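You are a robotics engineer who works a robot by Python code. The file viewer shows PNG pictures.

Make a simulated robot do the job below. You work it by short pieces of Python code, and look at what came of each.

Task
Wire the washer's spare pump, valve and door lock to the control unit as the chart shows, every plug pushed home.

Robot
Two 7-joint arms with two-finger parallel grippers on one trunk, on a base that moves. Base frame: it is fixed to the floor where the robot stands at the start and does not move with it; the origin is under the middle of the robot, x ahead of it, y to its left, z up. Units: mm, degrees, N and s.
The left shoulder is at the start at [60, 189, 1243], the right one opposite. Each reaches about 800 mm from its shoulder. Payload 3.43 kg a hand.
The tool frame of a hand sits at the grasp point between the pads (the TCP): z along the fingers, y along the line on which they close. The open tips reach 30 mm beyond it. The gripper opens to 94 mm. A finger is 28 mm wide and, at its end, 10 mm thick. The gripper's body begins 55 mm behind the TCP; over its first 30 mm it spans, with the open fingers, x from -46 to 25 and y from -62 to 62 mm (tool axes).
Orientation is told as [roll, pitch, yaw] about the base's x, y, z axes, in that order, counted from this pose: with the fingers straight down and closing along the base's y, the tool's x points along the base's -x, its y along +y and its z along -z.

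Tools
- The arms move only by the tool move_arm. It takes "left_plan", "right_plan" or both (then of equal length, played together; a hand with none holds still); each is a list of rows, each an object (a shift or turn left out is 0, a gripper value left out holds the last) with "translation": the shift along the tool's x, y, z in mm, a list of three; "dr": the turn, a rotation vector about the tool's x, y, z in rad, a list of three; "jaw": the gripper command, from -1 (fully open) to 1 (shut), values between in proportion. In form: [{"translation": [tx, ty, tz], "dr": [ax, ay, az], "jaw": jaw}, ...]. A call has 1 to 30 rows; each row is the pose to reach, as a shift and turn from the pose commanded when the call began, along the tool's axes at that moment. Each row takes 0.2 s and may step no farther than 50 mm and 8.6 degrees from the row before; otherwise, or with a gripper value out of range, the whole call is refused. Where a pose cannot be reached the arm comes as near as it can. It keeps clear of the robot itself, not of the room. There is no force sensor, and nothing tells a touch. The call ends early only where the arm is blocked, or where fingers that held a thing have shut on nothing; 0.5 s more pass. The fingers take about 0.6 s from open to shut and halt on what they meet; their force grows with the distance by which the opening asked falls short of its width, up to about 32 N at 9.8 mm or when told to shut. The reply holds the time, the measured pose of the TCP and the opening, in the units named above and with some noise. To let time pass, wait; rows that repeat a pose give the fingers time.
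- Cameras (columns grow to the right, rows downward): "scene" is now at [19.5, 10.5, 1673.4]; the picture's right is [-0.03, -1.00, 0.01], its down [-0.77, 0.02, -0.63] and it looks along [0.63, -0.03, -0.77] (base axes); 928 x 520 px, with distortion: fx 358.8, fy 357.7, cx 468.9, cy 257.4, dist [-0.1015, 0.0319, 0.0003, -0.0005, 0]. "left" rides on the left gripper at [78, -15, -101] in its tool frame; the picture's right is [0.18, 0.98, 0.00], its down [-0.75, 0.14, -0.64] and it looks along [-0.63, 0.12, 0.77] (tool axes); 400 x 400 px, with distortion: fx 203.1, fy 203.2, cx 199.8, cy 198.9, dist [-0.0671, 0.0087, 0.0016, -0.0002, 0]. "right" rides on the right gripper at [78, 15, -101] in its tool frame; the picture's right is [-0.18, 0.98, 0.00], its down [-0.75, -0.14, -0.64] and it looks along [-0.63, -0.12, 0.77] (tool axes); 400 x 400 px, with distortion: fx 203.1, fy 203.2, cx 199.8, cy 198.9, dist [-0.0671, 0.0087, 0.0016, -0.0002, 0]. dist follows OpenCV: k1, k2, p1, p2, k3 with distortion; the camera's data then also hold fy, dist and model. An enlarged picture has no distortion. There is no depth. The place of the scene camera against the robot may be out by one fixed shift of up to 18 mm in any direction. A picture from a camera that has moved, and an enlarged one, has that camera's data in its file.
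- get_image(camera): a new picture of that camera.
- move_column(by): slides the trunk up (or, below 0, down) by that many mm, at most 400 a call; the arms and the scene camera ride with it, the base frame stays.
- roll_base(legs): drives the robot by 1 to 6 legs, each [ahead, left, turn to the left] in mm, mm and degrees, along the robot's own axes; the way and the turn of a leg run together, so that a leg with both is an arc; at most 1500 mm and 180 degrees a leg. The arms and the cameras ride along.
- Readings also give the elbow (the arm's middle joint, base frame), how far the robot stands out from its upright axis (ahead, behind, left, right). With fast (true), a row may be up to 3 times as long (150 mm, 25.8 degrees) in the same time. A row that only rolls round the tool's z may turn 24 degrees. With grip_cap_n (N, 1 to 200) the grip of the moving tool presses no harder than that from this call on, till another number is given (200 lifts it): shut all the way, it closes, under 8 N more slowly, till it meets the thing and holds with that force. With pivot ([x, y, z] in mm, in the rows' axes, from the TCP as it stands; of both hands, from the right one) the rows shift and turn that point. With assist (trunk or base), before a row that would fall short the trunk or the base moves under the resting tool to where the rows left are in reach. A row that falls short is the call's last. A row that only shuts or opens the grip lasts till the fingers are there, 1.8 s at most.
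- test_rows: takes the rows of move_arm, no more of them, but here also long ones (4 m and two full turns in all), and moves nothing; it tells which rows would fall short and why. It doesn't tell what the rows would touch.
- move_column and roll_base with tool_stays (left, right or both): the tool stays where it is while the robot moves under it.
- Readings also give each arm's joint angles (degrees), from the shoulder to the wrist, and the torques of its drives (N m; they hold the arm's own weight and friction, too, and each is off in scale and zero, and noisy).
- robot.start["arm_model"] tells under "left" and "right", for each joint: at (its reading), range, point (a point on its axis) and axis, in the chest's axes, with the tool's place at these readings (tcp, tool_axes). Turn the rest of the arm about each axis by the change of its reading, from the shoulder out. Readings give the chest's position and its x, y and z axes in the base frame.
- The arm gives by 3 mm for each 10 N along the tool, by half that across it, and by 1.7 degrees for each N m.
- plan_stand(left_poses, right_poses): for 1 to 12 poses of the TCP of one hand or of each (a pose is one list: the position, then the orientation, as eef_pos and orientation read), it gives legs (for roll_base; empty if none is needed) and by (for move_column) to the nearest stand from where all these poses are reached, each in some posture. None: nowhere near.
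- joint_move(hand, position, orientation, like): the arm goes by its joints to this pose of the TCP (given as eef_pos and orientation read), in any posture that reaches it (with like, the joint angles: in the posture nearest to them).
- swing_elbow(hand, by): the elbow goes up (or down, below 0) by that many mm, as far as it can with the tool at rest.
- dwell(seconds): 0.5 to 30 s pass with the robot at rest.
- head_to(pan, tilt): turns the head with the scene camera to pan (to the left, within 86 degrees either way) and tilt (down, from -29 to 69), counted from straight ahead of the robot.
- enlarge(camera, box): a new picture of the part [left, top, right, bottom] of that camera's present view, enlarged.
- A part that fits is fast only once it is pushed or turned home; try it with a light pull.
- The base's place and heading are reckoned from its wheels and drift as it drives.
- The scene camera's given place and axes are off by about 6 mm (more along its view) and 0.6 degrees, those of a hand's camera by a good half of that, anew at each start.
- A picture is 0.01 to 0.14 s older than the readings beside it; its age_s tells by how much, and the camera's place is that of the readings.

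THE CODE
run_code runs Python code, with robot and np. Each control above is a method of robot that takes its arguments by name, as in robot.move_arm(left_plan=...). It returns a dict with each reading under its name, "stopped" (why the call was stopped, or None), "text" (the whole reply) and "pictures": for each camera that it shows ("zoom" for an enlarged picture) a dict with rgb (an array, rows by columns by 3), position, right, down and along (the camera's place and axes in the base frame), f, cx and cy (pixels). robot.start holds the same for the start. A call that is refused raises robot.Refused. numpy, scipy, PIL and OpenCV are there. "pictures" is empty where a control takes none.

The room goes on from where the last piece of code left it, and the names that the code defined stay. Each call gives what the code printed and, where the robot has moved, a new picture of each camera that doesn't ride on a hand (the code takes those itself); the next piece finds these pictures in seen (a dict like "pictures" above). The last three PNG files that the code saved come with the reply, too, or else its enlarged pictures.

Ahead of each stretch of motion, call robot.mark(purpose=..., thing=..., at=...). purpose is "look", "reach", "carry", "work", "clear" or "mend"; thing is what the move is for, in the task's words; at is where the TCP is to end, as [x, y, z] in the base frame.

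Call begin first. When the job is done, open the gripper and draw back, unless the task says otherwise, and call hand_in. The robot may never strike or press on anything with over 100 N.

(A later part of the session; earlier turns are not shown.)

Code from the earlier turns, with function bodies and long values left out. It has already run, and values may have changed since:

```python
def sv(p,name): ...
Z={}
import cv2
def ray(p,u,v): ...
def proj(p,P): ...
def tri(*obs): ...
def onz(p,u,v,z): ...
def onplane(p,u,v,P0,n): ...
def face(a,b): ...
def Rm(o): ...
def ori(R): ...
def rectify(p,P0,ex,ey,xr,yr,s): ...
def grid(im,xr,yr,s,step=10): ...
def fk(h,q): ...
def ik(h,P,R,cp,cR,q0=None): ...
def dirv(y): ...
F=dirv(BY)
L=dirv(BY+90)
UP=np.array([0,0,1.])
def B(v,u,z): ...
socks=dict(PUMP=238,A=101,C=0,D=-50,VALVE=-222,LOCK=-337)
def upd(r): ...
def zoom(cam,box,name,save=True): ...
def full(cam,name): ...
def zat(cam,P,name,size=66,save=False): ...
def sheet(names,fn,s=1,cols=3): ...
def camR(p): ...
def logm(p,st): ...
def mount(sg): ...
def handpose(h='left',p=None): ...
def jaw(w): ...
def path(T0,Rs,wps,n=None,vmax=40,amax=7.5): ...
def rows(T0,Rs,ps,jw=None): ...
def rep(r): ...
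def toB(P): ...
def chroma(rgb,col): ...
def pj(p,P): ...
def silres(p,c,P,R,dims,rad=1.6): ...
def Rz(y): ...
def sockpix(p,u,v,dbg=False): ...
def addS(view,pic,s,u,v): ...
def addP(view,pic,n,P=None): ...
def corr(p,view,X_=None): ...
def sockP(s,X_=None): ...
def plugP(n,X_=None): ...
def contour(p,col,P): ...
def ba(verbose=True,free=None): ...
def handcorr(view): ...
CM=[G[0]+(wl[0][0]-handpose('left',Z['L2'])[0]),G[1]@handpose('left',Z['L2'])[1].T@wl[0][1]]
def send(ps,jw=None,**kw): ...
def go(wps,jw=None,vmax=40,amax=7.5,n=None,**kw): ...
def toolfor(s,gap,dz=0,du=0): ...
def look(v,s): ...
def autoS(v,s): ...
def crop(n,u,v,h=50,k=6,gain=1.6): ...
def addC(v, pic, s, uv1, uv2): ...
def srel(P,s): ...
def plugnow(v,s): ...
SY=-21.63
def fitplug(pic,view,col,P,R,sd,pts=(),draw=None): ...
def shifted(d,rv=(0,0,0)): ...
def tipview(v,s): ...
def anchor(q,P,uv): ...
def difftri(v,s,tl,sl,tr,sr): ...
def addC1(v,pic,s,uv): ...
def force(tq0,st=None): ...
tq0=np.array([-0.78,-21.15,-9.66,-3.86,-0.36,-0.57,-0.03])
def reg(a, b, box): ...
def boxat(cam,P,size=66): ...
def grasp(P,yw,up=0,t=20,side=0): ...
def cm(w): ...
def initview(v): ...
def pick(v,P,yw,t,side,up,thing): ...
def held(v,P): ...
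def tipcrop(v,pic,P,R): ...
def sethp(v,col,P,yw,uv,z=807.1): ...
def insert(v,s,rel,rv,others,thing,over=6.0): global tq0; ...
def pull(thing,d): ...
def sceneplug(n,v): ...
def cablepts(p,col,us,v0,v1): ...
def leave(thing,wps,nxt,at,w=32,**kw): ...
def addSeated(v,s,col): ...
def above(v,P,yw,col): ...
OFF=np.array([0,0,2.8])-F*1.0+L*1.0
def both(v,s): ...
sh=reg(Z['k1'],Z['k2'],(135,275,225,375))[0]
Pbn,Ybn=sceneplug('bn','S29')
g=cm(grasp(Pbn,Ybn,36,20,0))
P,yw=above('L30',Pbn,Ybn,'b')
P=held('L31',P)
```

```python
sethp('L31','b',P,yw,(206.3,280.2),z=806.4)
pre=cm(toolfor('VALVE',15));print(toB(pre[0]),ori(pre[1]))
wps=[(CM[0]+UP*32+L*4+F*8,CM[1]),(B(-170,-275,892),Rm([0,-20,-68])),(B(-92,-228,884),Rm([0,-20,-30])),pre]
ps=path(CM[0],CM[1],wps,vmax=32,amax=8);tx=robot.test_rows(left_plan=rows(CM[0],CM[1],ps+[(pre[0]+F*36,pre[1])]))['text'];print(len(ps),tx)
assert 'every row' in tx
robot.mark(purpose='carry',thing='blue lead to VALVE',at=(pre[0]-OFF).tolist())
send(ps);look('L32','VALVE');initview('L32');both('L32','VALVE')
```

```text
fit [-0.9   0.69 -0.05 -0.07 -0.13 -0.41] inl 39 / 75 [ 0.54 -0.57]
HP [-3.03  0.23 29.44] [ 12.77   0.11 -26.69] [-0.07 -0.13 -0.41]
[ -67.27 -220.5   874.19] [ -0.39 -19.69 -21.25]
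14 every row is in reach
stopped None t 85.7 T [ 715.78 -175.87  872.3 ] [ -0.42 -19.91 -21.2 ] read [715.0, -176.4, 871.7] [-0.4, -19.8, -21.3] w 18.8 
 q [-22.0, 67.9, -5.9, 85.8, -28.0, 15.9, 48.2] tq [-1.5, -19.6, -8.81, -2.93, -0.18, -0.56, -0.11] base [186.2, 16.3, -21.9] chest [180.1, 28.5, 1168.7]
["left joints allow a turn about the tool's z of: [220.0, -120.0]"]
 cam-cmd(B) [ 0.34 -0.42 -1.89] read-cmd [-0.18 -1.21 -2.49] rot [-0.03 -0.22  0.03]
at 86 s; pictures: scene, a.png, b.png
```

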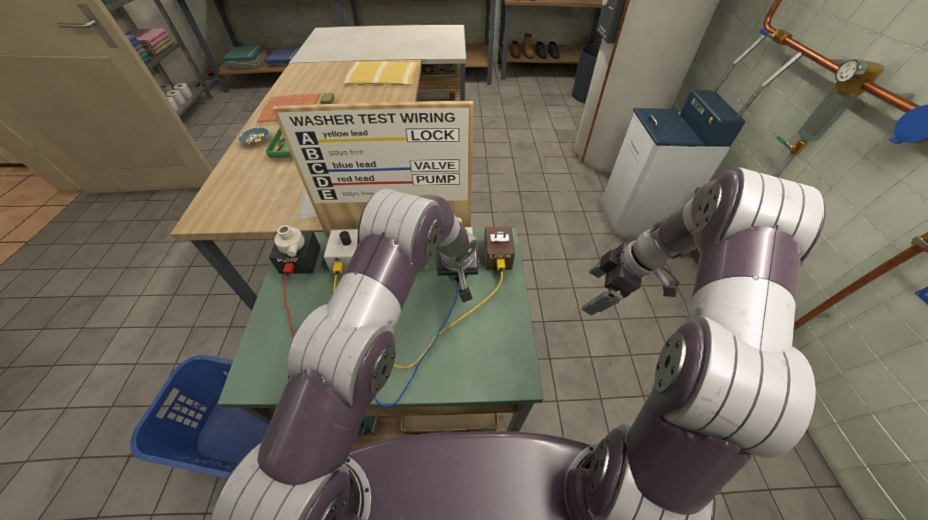

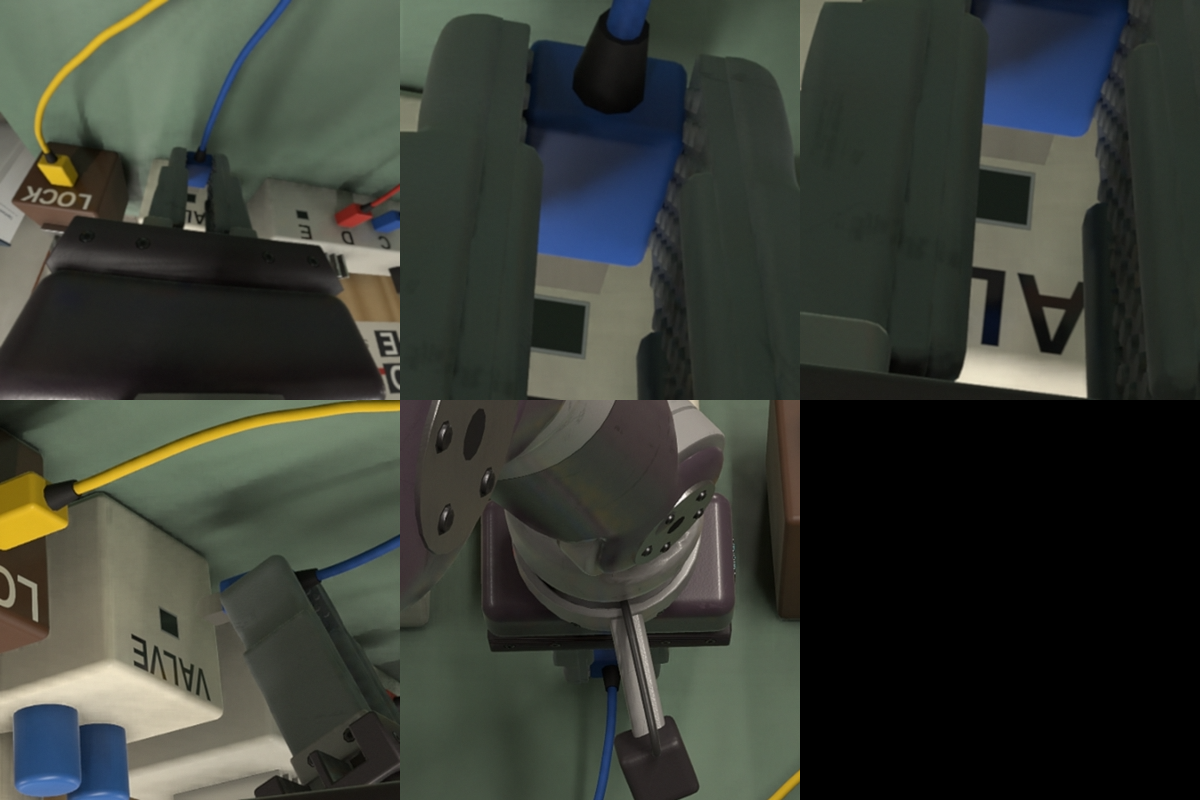

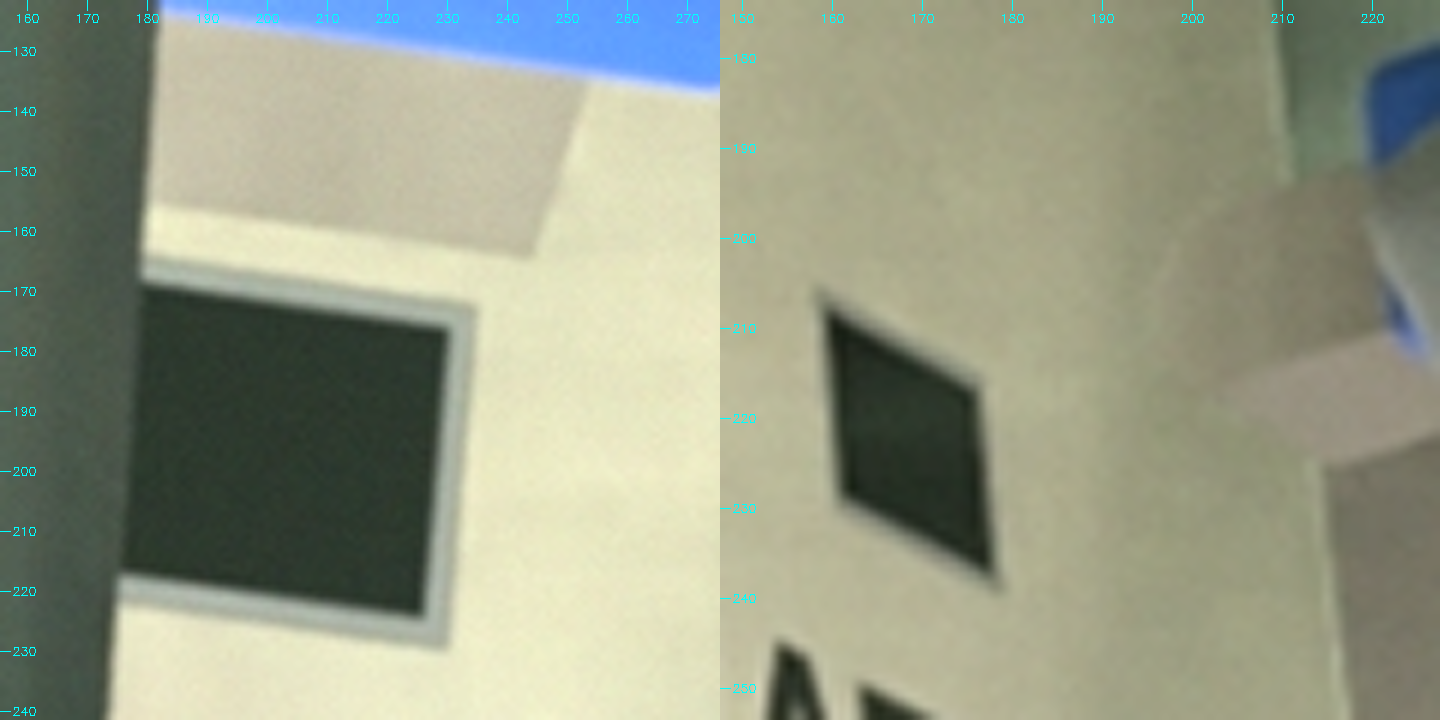

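```python
addC('L32','L32s','VALVE',(230.5,176.3),(226,224.8));autoS('L32','E');addSeated('L32','LOCK','y');addS('R32','L32r','VALVE',168.5,223)
ba(['vL32','vR32'],lambda k:k in('vL32','vR32'));Pp,Rp=plugnow('L32','VALVE')
W=tri((corr(Z['L32s'],'L32'),244.3,164.7),(corr(Z['L32r'],'R32'),215.3,225.5));e2=srel(W[0],'VALVE')-[-1.7,6,4];print('tip',e2,W[1])
e1=srel(Pp+Rp[:,0]*27,'VALVE');assert np.abs(e1-e2)[1:].max()<1.0
e=(e1+2*e2)/3-[0.3,0,0.5];print(e)
ok=insert('L33','VALVE',e,[0,0,0],['E'],'blue lead plug into VALVE',over=6.3)
```

```text
pred 172.8 188.6 L32 L32E E [169.68 189.23] 2770
R32 L32r VALVE [168.48 222.7 ] 310
{'L32seatLOCK': 12.8}
vL32 [-0.13 -0.89  0.08 -0.01  0.08  0.  ] +- [0.23 0.25 0.12 0.07 0.06 0.04]
vR32 [-0.26 -0.45  0.05  0.04 -0.02  0.  ] +- [0.54 0.54 0.8  0.06 0.06 0.08]
L32 tip rel [-15.92   0.6    0.27] rpy [ 0.01 -0.22  0.1 ] true-cmd [-0.02 -0.48 -2.68]
tip [-16.22   0.14   0.42] [0.0, 0.0]
[-16.42   0.29  -0.13]
stopped None t 87.0 T [ 732.7  -184.38  870.38] [ -0.28 -19.83 -21.36] read [733.3, -182.9, 871.7] [-0.2, -19.8, -21.3] w 18.8 
 q [-21.2, 71.3, -7.7, 80.0, -21.7, 19.6, 40.8] tq [-0.86, -20.27, -10.73, -4.7, -0.33, -1.0, -0.1] base [186.2, 16.3, -21.9] chest [179.6, 28.8, 1168.7]
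["left joints allow a turn about the tool's z of: [210.0, -130.0]"]
 cam-cmd(B) [-1.21 -1.82 -3.95] read-cmd [-1.2  -0.22 -2.62] rot [ 0.11 -0.13 -0.07]
F mouth [2.89 0.4  1.57]
stopped None t 88.1 T [ 742.79 -188.03  871.12] [ -0.24 -18.94 -21.42] read [741.4, -186.9, 872.5] [-0.2, -18.9, -21.5] w 18.8 
 q [-20.6, 74.0, -8.9, 75.3, -17.0, 23.3, 35.4] tq [0.99, -21.52, -12.82, -8.27, -0.81, -2.73, -0.06] base [186.0, 16.4, -21.9] chest [177.1, 29.1, 1169.1]
["left joints allow a turn about the tool's z of: [200.0, -130.0]"]
 cam-cmd(B) [-5.78 -1.52 -3.2 ] read-cmd [-7.49 -1.   -1.82] rot [ 0.14  0.76 -0.12]
F home [13.5   0.32 -1.54]
 pred 159.2 187.0 L33 L33E E [158.2  183.59] 3216
{}
vL33 [ 0.48  0.38 -0.96 -0.03  0.01  0.02] +- [0.39 0.28 0.53 0.07 0.07 0.08]
L33 tip rel [12.92 -0.33  0.06] rpy [ 0.16  0.73 -0.12] true-cmd [-6.46 -1.04 -2.37]
at 88 s; pictures: scene, a.png
```

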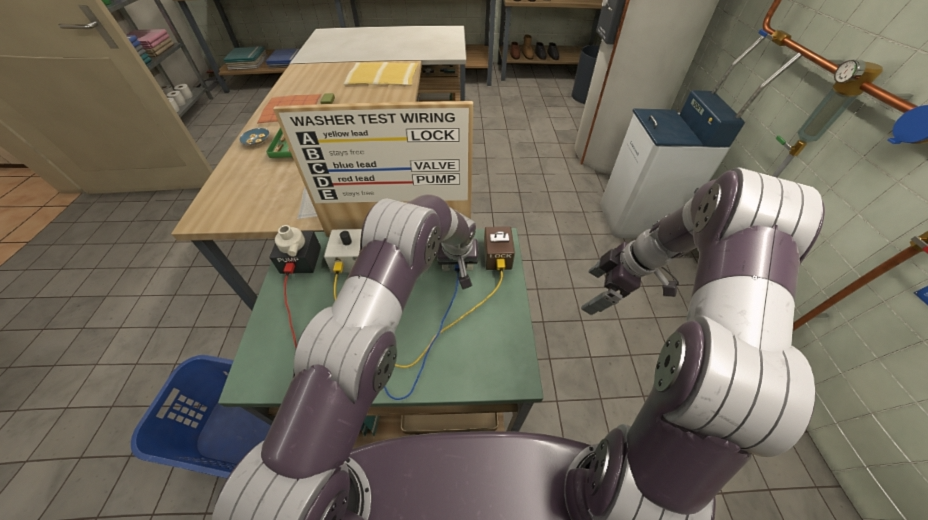

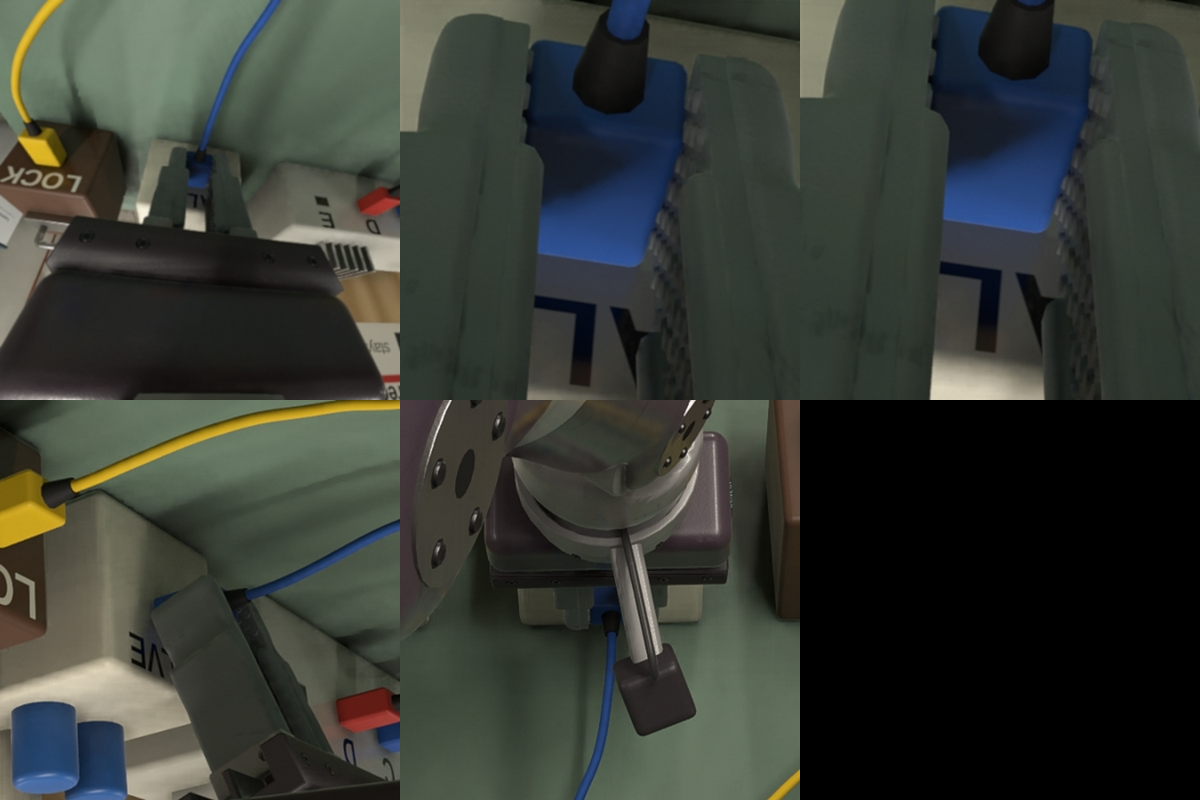

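```python
pull('the blue plug in VALVE',9.6)
sh=reg(Z['k1'],Z['k2'],(135,255,225,375))[0];print(sh);assert abs(sh[1])<3.5 and force(tq0)[0]<-2.0
end=(B(-190,-200,1000),Rm([0,-8,-22]))
robot.mark(purpose='clear',thing='blue plug in VALVE',at=end[0].tolist())
ps=path(CM[0],CM[1],[(CM[0]+UP*30-F*12,CM[1]),end],vmax=38);tx=robot.test_rows(left_plan=rows(CM[0],CM[1],ps))['text'];assert 'every row' in tx
send([tuple(CM)]+ps,lambda i,n:jaw(34) if i<2 else -1.0)
zoom('scene',[255,205,535,310],'fin1')
ims=[]
for s in socks:
    p=zat('scene',sockP(s)-F*14,'F'+s,86);ims.append(cv2.resize(p['rgb'][150:350,380:580],None,fx=2,fy=2,interpolation=cv2.INTER_CUBIC))
    zat('right',sockP(s)-F*14,'FR'+s);zat('left',sockP(s)-F*14,'FL'+s)
sheet([ims[0],ims[1],ims[5],'FRC','FRVALVE','FRLOCK'],'a.png');full('left','FL')
sheet(['FL','FLA','FLC','FLD','FLVALVE','FLLOCK'],'b.png')
```

```text
stopped None t 88.9 T [ 743.34 -187.21  871.47] [ -0.37 -19.94 -21.43] read [741.0, -186.6, 872.0] [-0.4, -19.8, -21.3] w 18.8 
 q [-20.8, 72.5, -8.1, 77.7, -19.8, 20.8, 38.5] tq [-2.3, -19.62, -8.53, -1.59, 0.04, 0.27, -0.11] base [186.4, 16.2, -21.9] chest [180.9, 26.8, 1168.1]
["left joints allow a turn about the tool's z of: [210.0, -130.0]"]
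 cam-cmd(B) [ 4.02 -0.5  -2.86] read-cmd [ 1.62 -0.81 -2.32] rot [ 0.02 -0.25 -0.18]
F pull [-5.87  0.36  3.76]
face shift (array([-1.25,  1.75]), 1.0) plug shift (array([0., 0.]), 0.99)
[-1.25  1.5 ]
stopped None t 91.2 T [ 610.52 -112.04  995.95] [ -0.01  -8.17 -22.15] read [610.7, -111.8, 997.7] [0.0, -8.1, -22.2] w 93.9 
 q [-23.7, 38.8, -4.4, 111.8, -7.6, 27.1, 29.8] tq [-1.33, -14.5, -7.33, -2.82, -0.16, -0.31, -0.15] base [186.2, 16.3, -21.9] chest [179.6, 28.2, 1169.5]
["left joints allow a turn about the tool's z of: [200.0, -140.0]"]
 cam-cmd(B) [ 1.56 -1.18 -4.05] read-cmd [ 1.64 -0.89 -2.3 ] rot [-0.01 -0.17 -0.15]
at 91 s; pictures: scene, fin1.png, a.png, b.png
```

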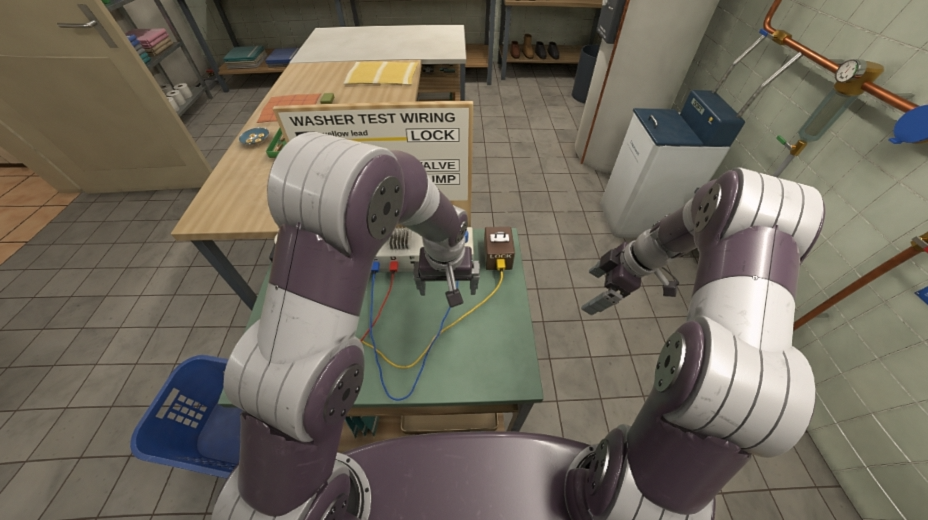

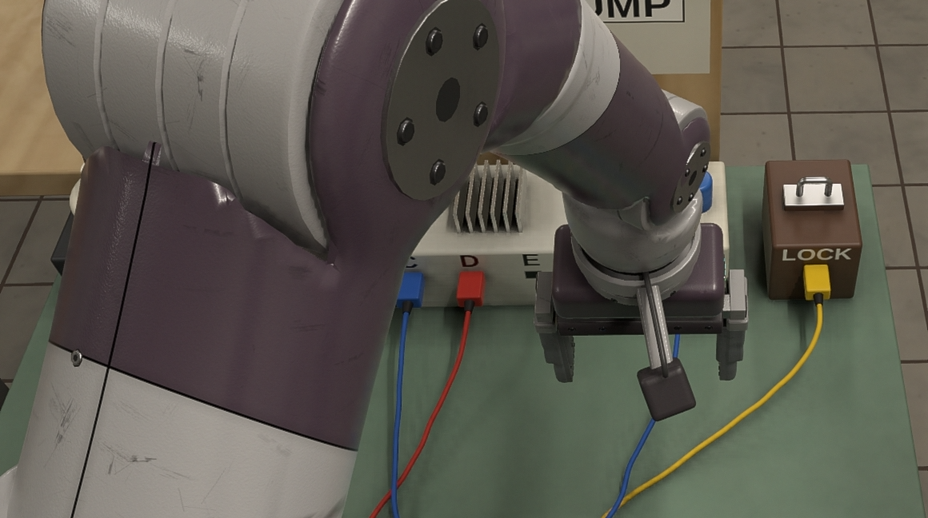

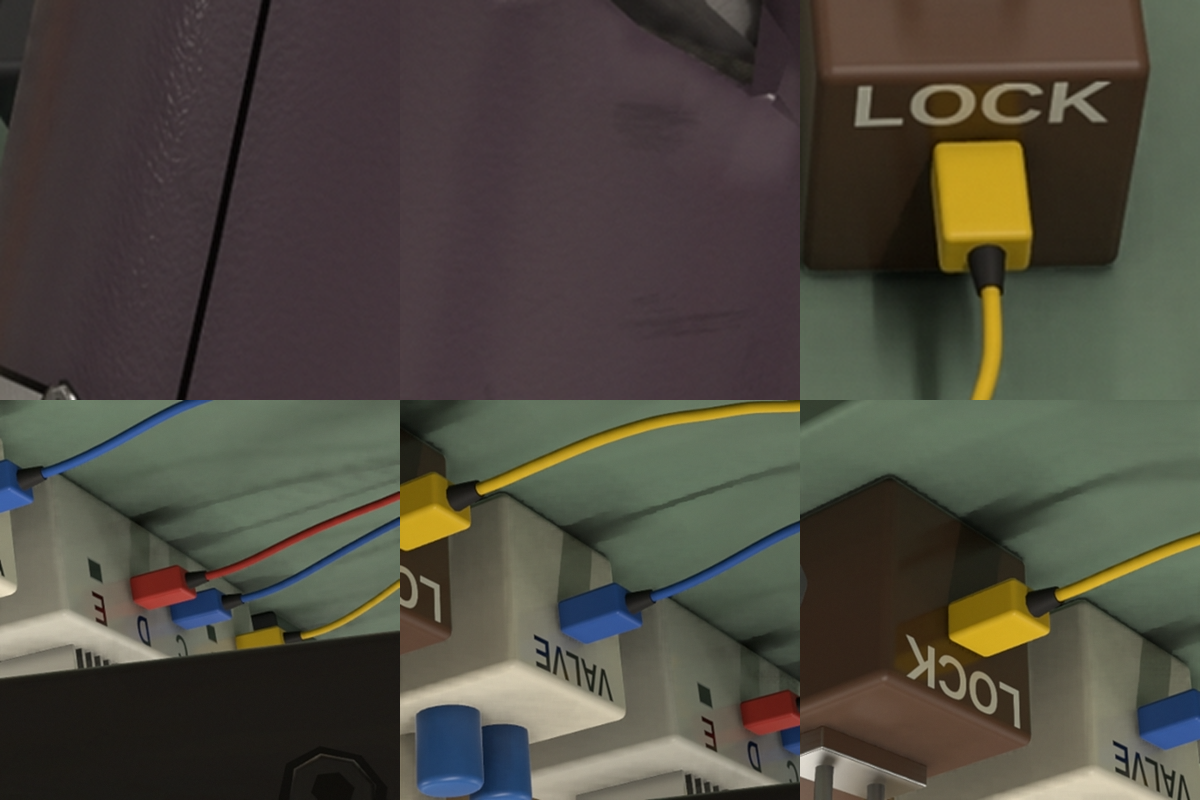

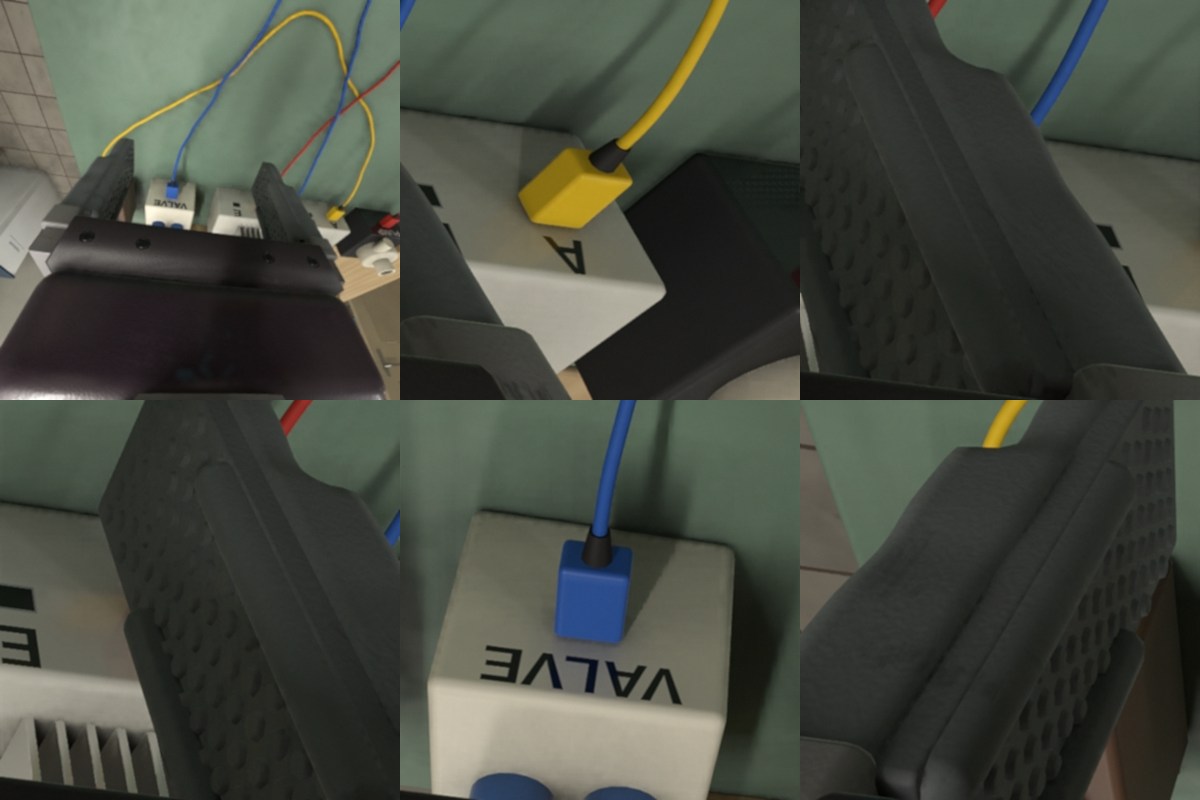

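```python
full('left','L34');initview('L34');autoS('L34','E');autoS('R34','E');ba(False,lambda k:k in('vL34','vR34'))
for s,pic,v,col in (('PUMP','FLPUMP','L34','r'),('A','FLA','L34','y'),('C','FRC','R34','b'),('D','FD','S','r'),('VALVE','FRVALVE','R34','b'),('LOCK','FLOCK','S','y')):
    print(s,end=' ');fitplug(pic,v,col,sockP(s)-dirv(SY)*14,Rz(SY),[3,.1,.1,.05,.05,.05],draw='c.png' if s=='LOCK' else None)
sheet(['FLPUMP'],'a.png',2)
```

```text
pred 187.3 191.5 L34 L34E E [185.22 189.71] 818
 pred 199.5 207.6 R34 R34E E [201.09 210.89] 175
PUMP  fit [ 0.59 -0.01  0.04  0.02 -0.   -0.  ] inl 12 / 118 []
A  fit [ 0.59 -0.    0.03  0.   -0.   -0.  ] inl 138 / 146 []
C  fit [ 0.29 -0.01 -0.03 -0.    0.   -0.  ] inl 116 / 139 []
D  fit [ 0.46  0.35  0.08 -0.   -0.   -0.  ] inl 168 / 169 []
VALVE  fit [ 0.01  0.01  0.   -0.01 -0.    0.  ] inl 165 / 169 []
LOCK  fit [ 0.89 -0.01  0.02  0.01 -0.    0.01] inl 16 / 142 []
at 91 s; pictures: c.png, a.png
```

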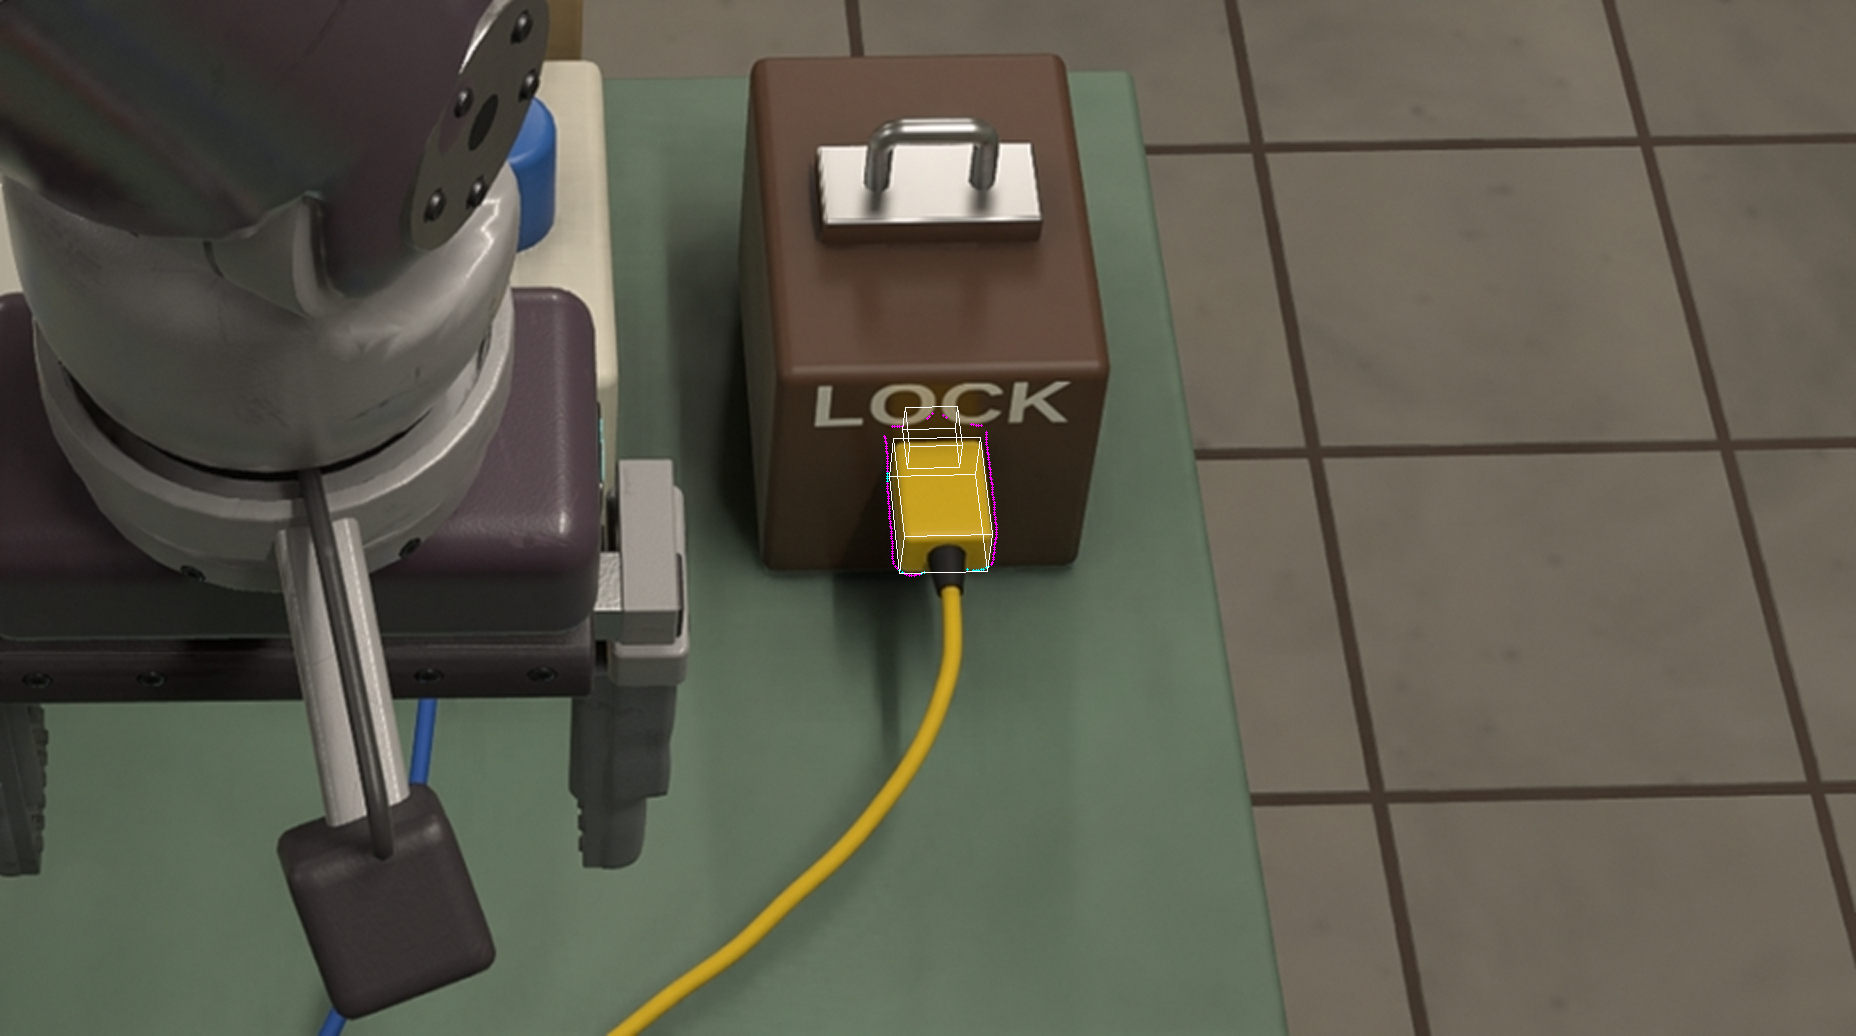

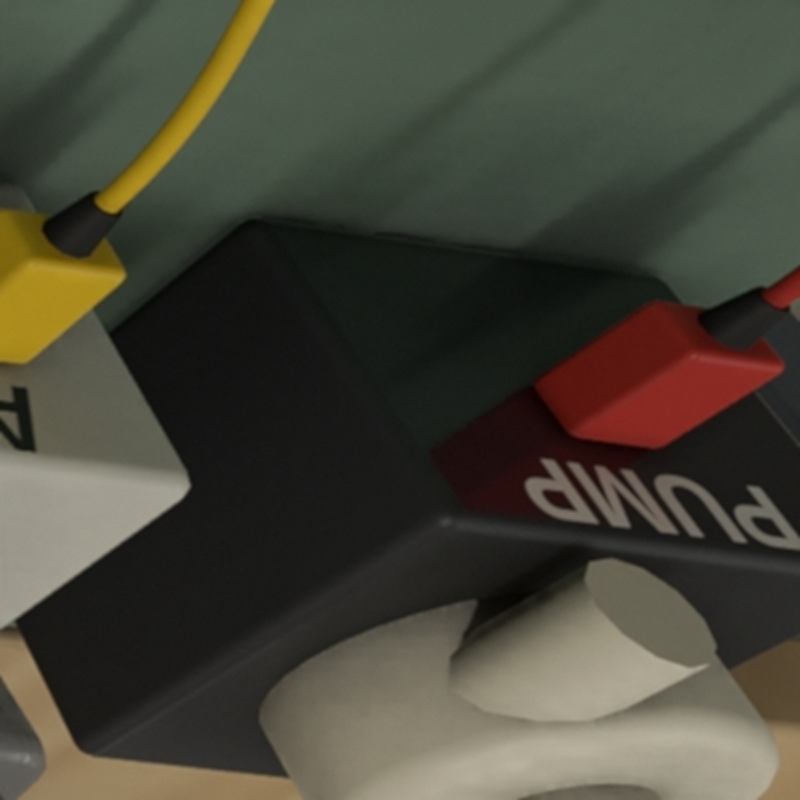

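Request:
hand_in()

```text
Handed in.
```

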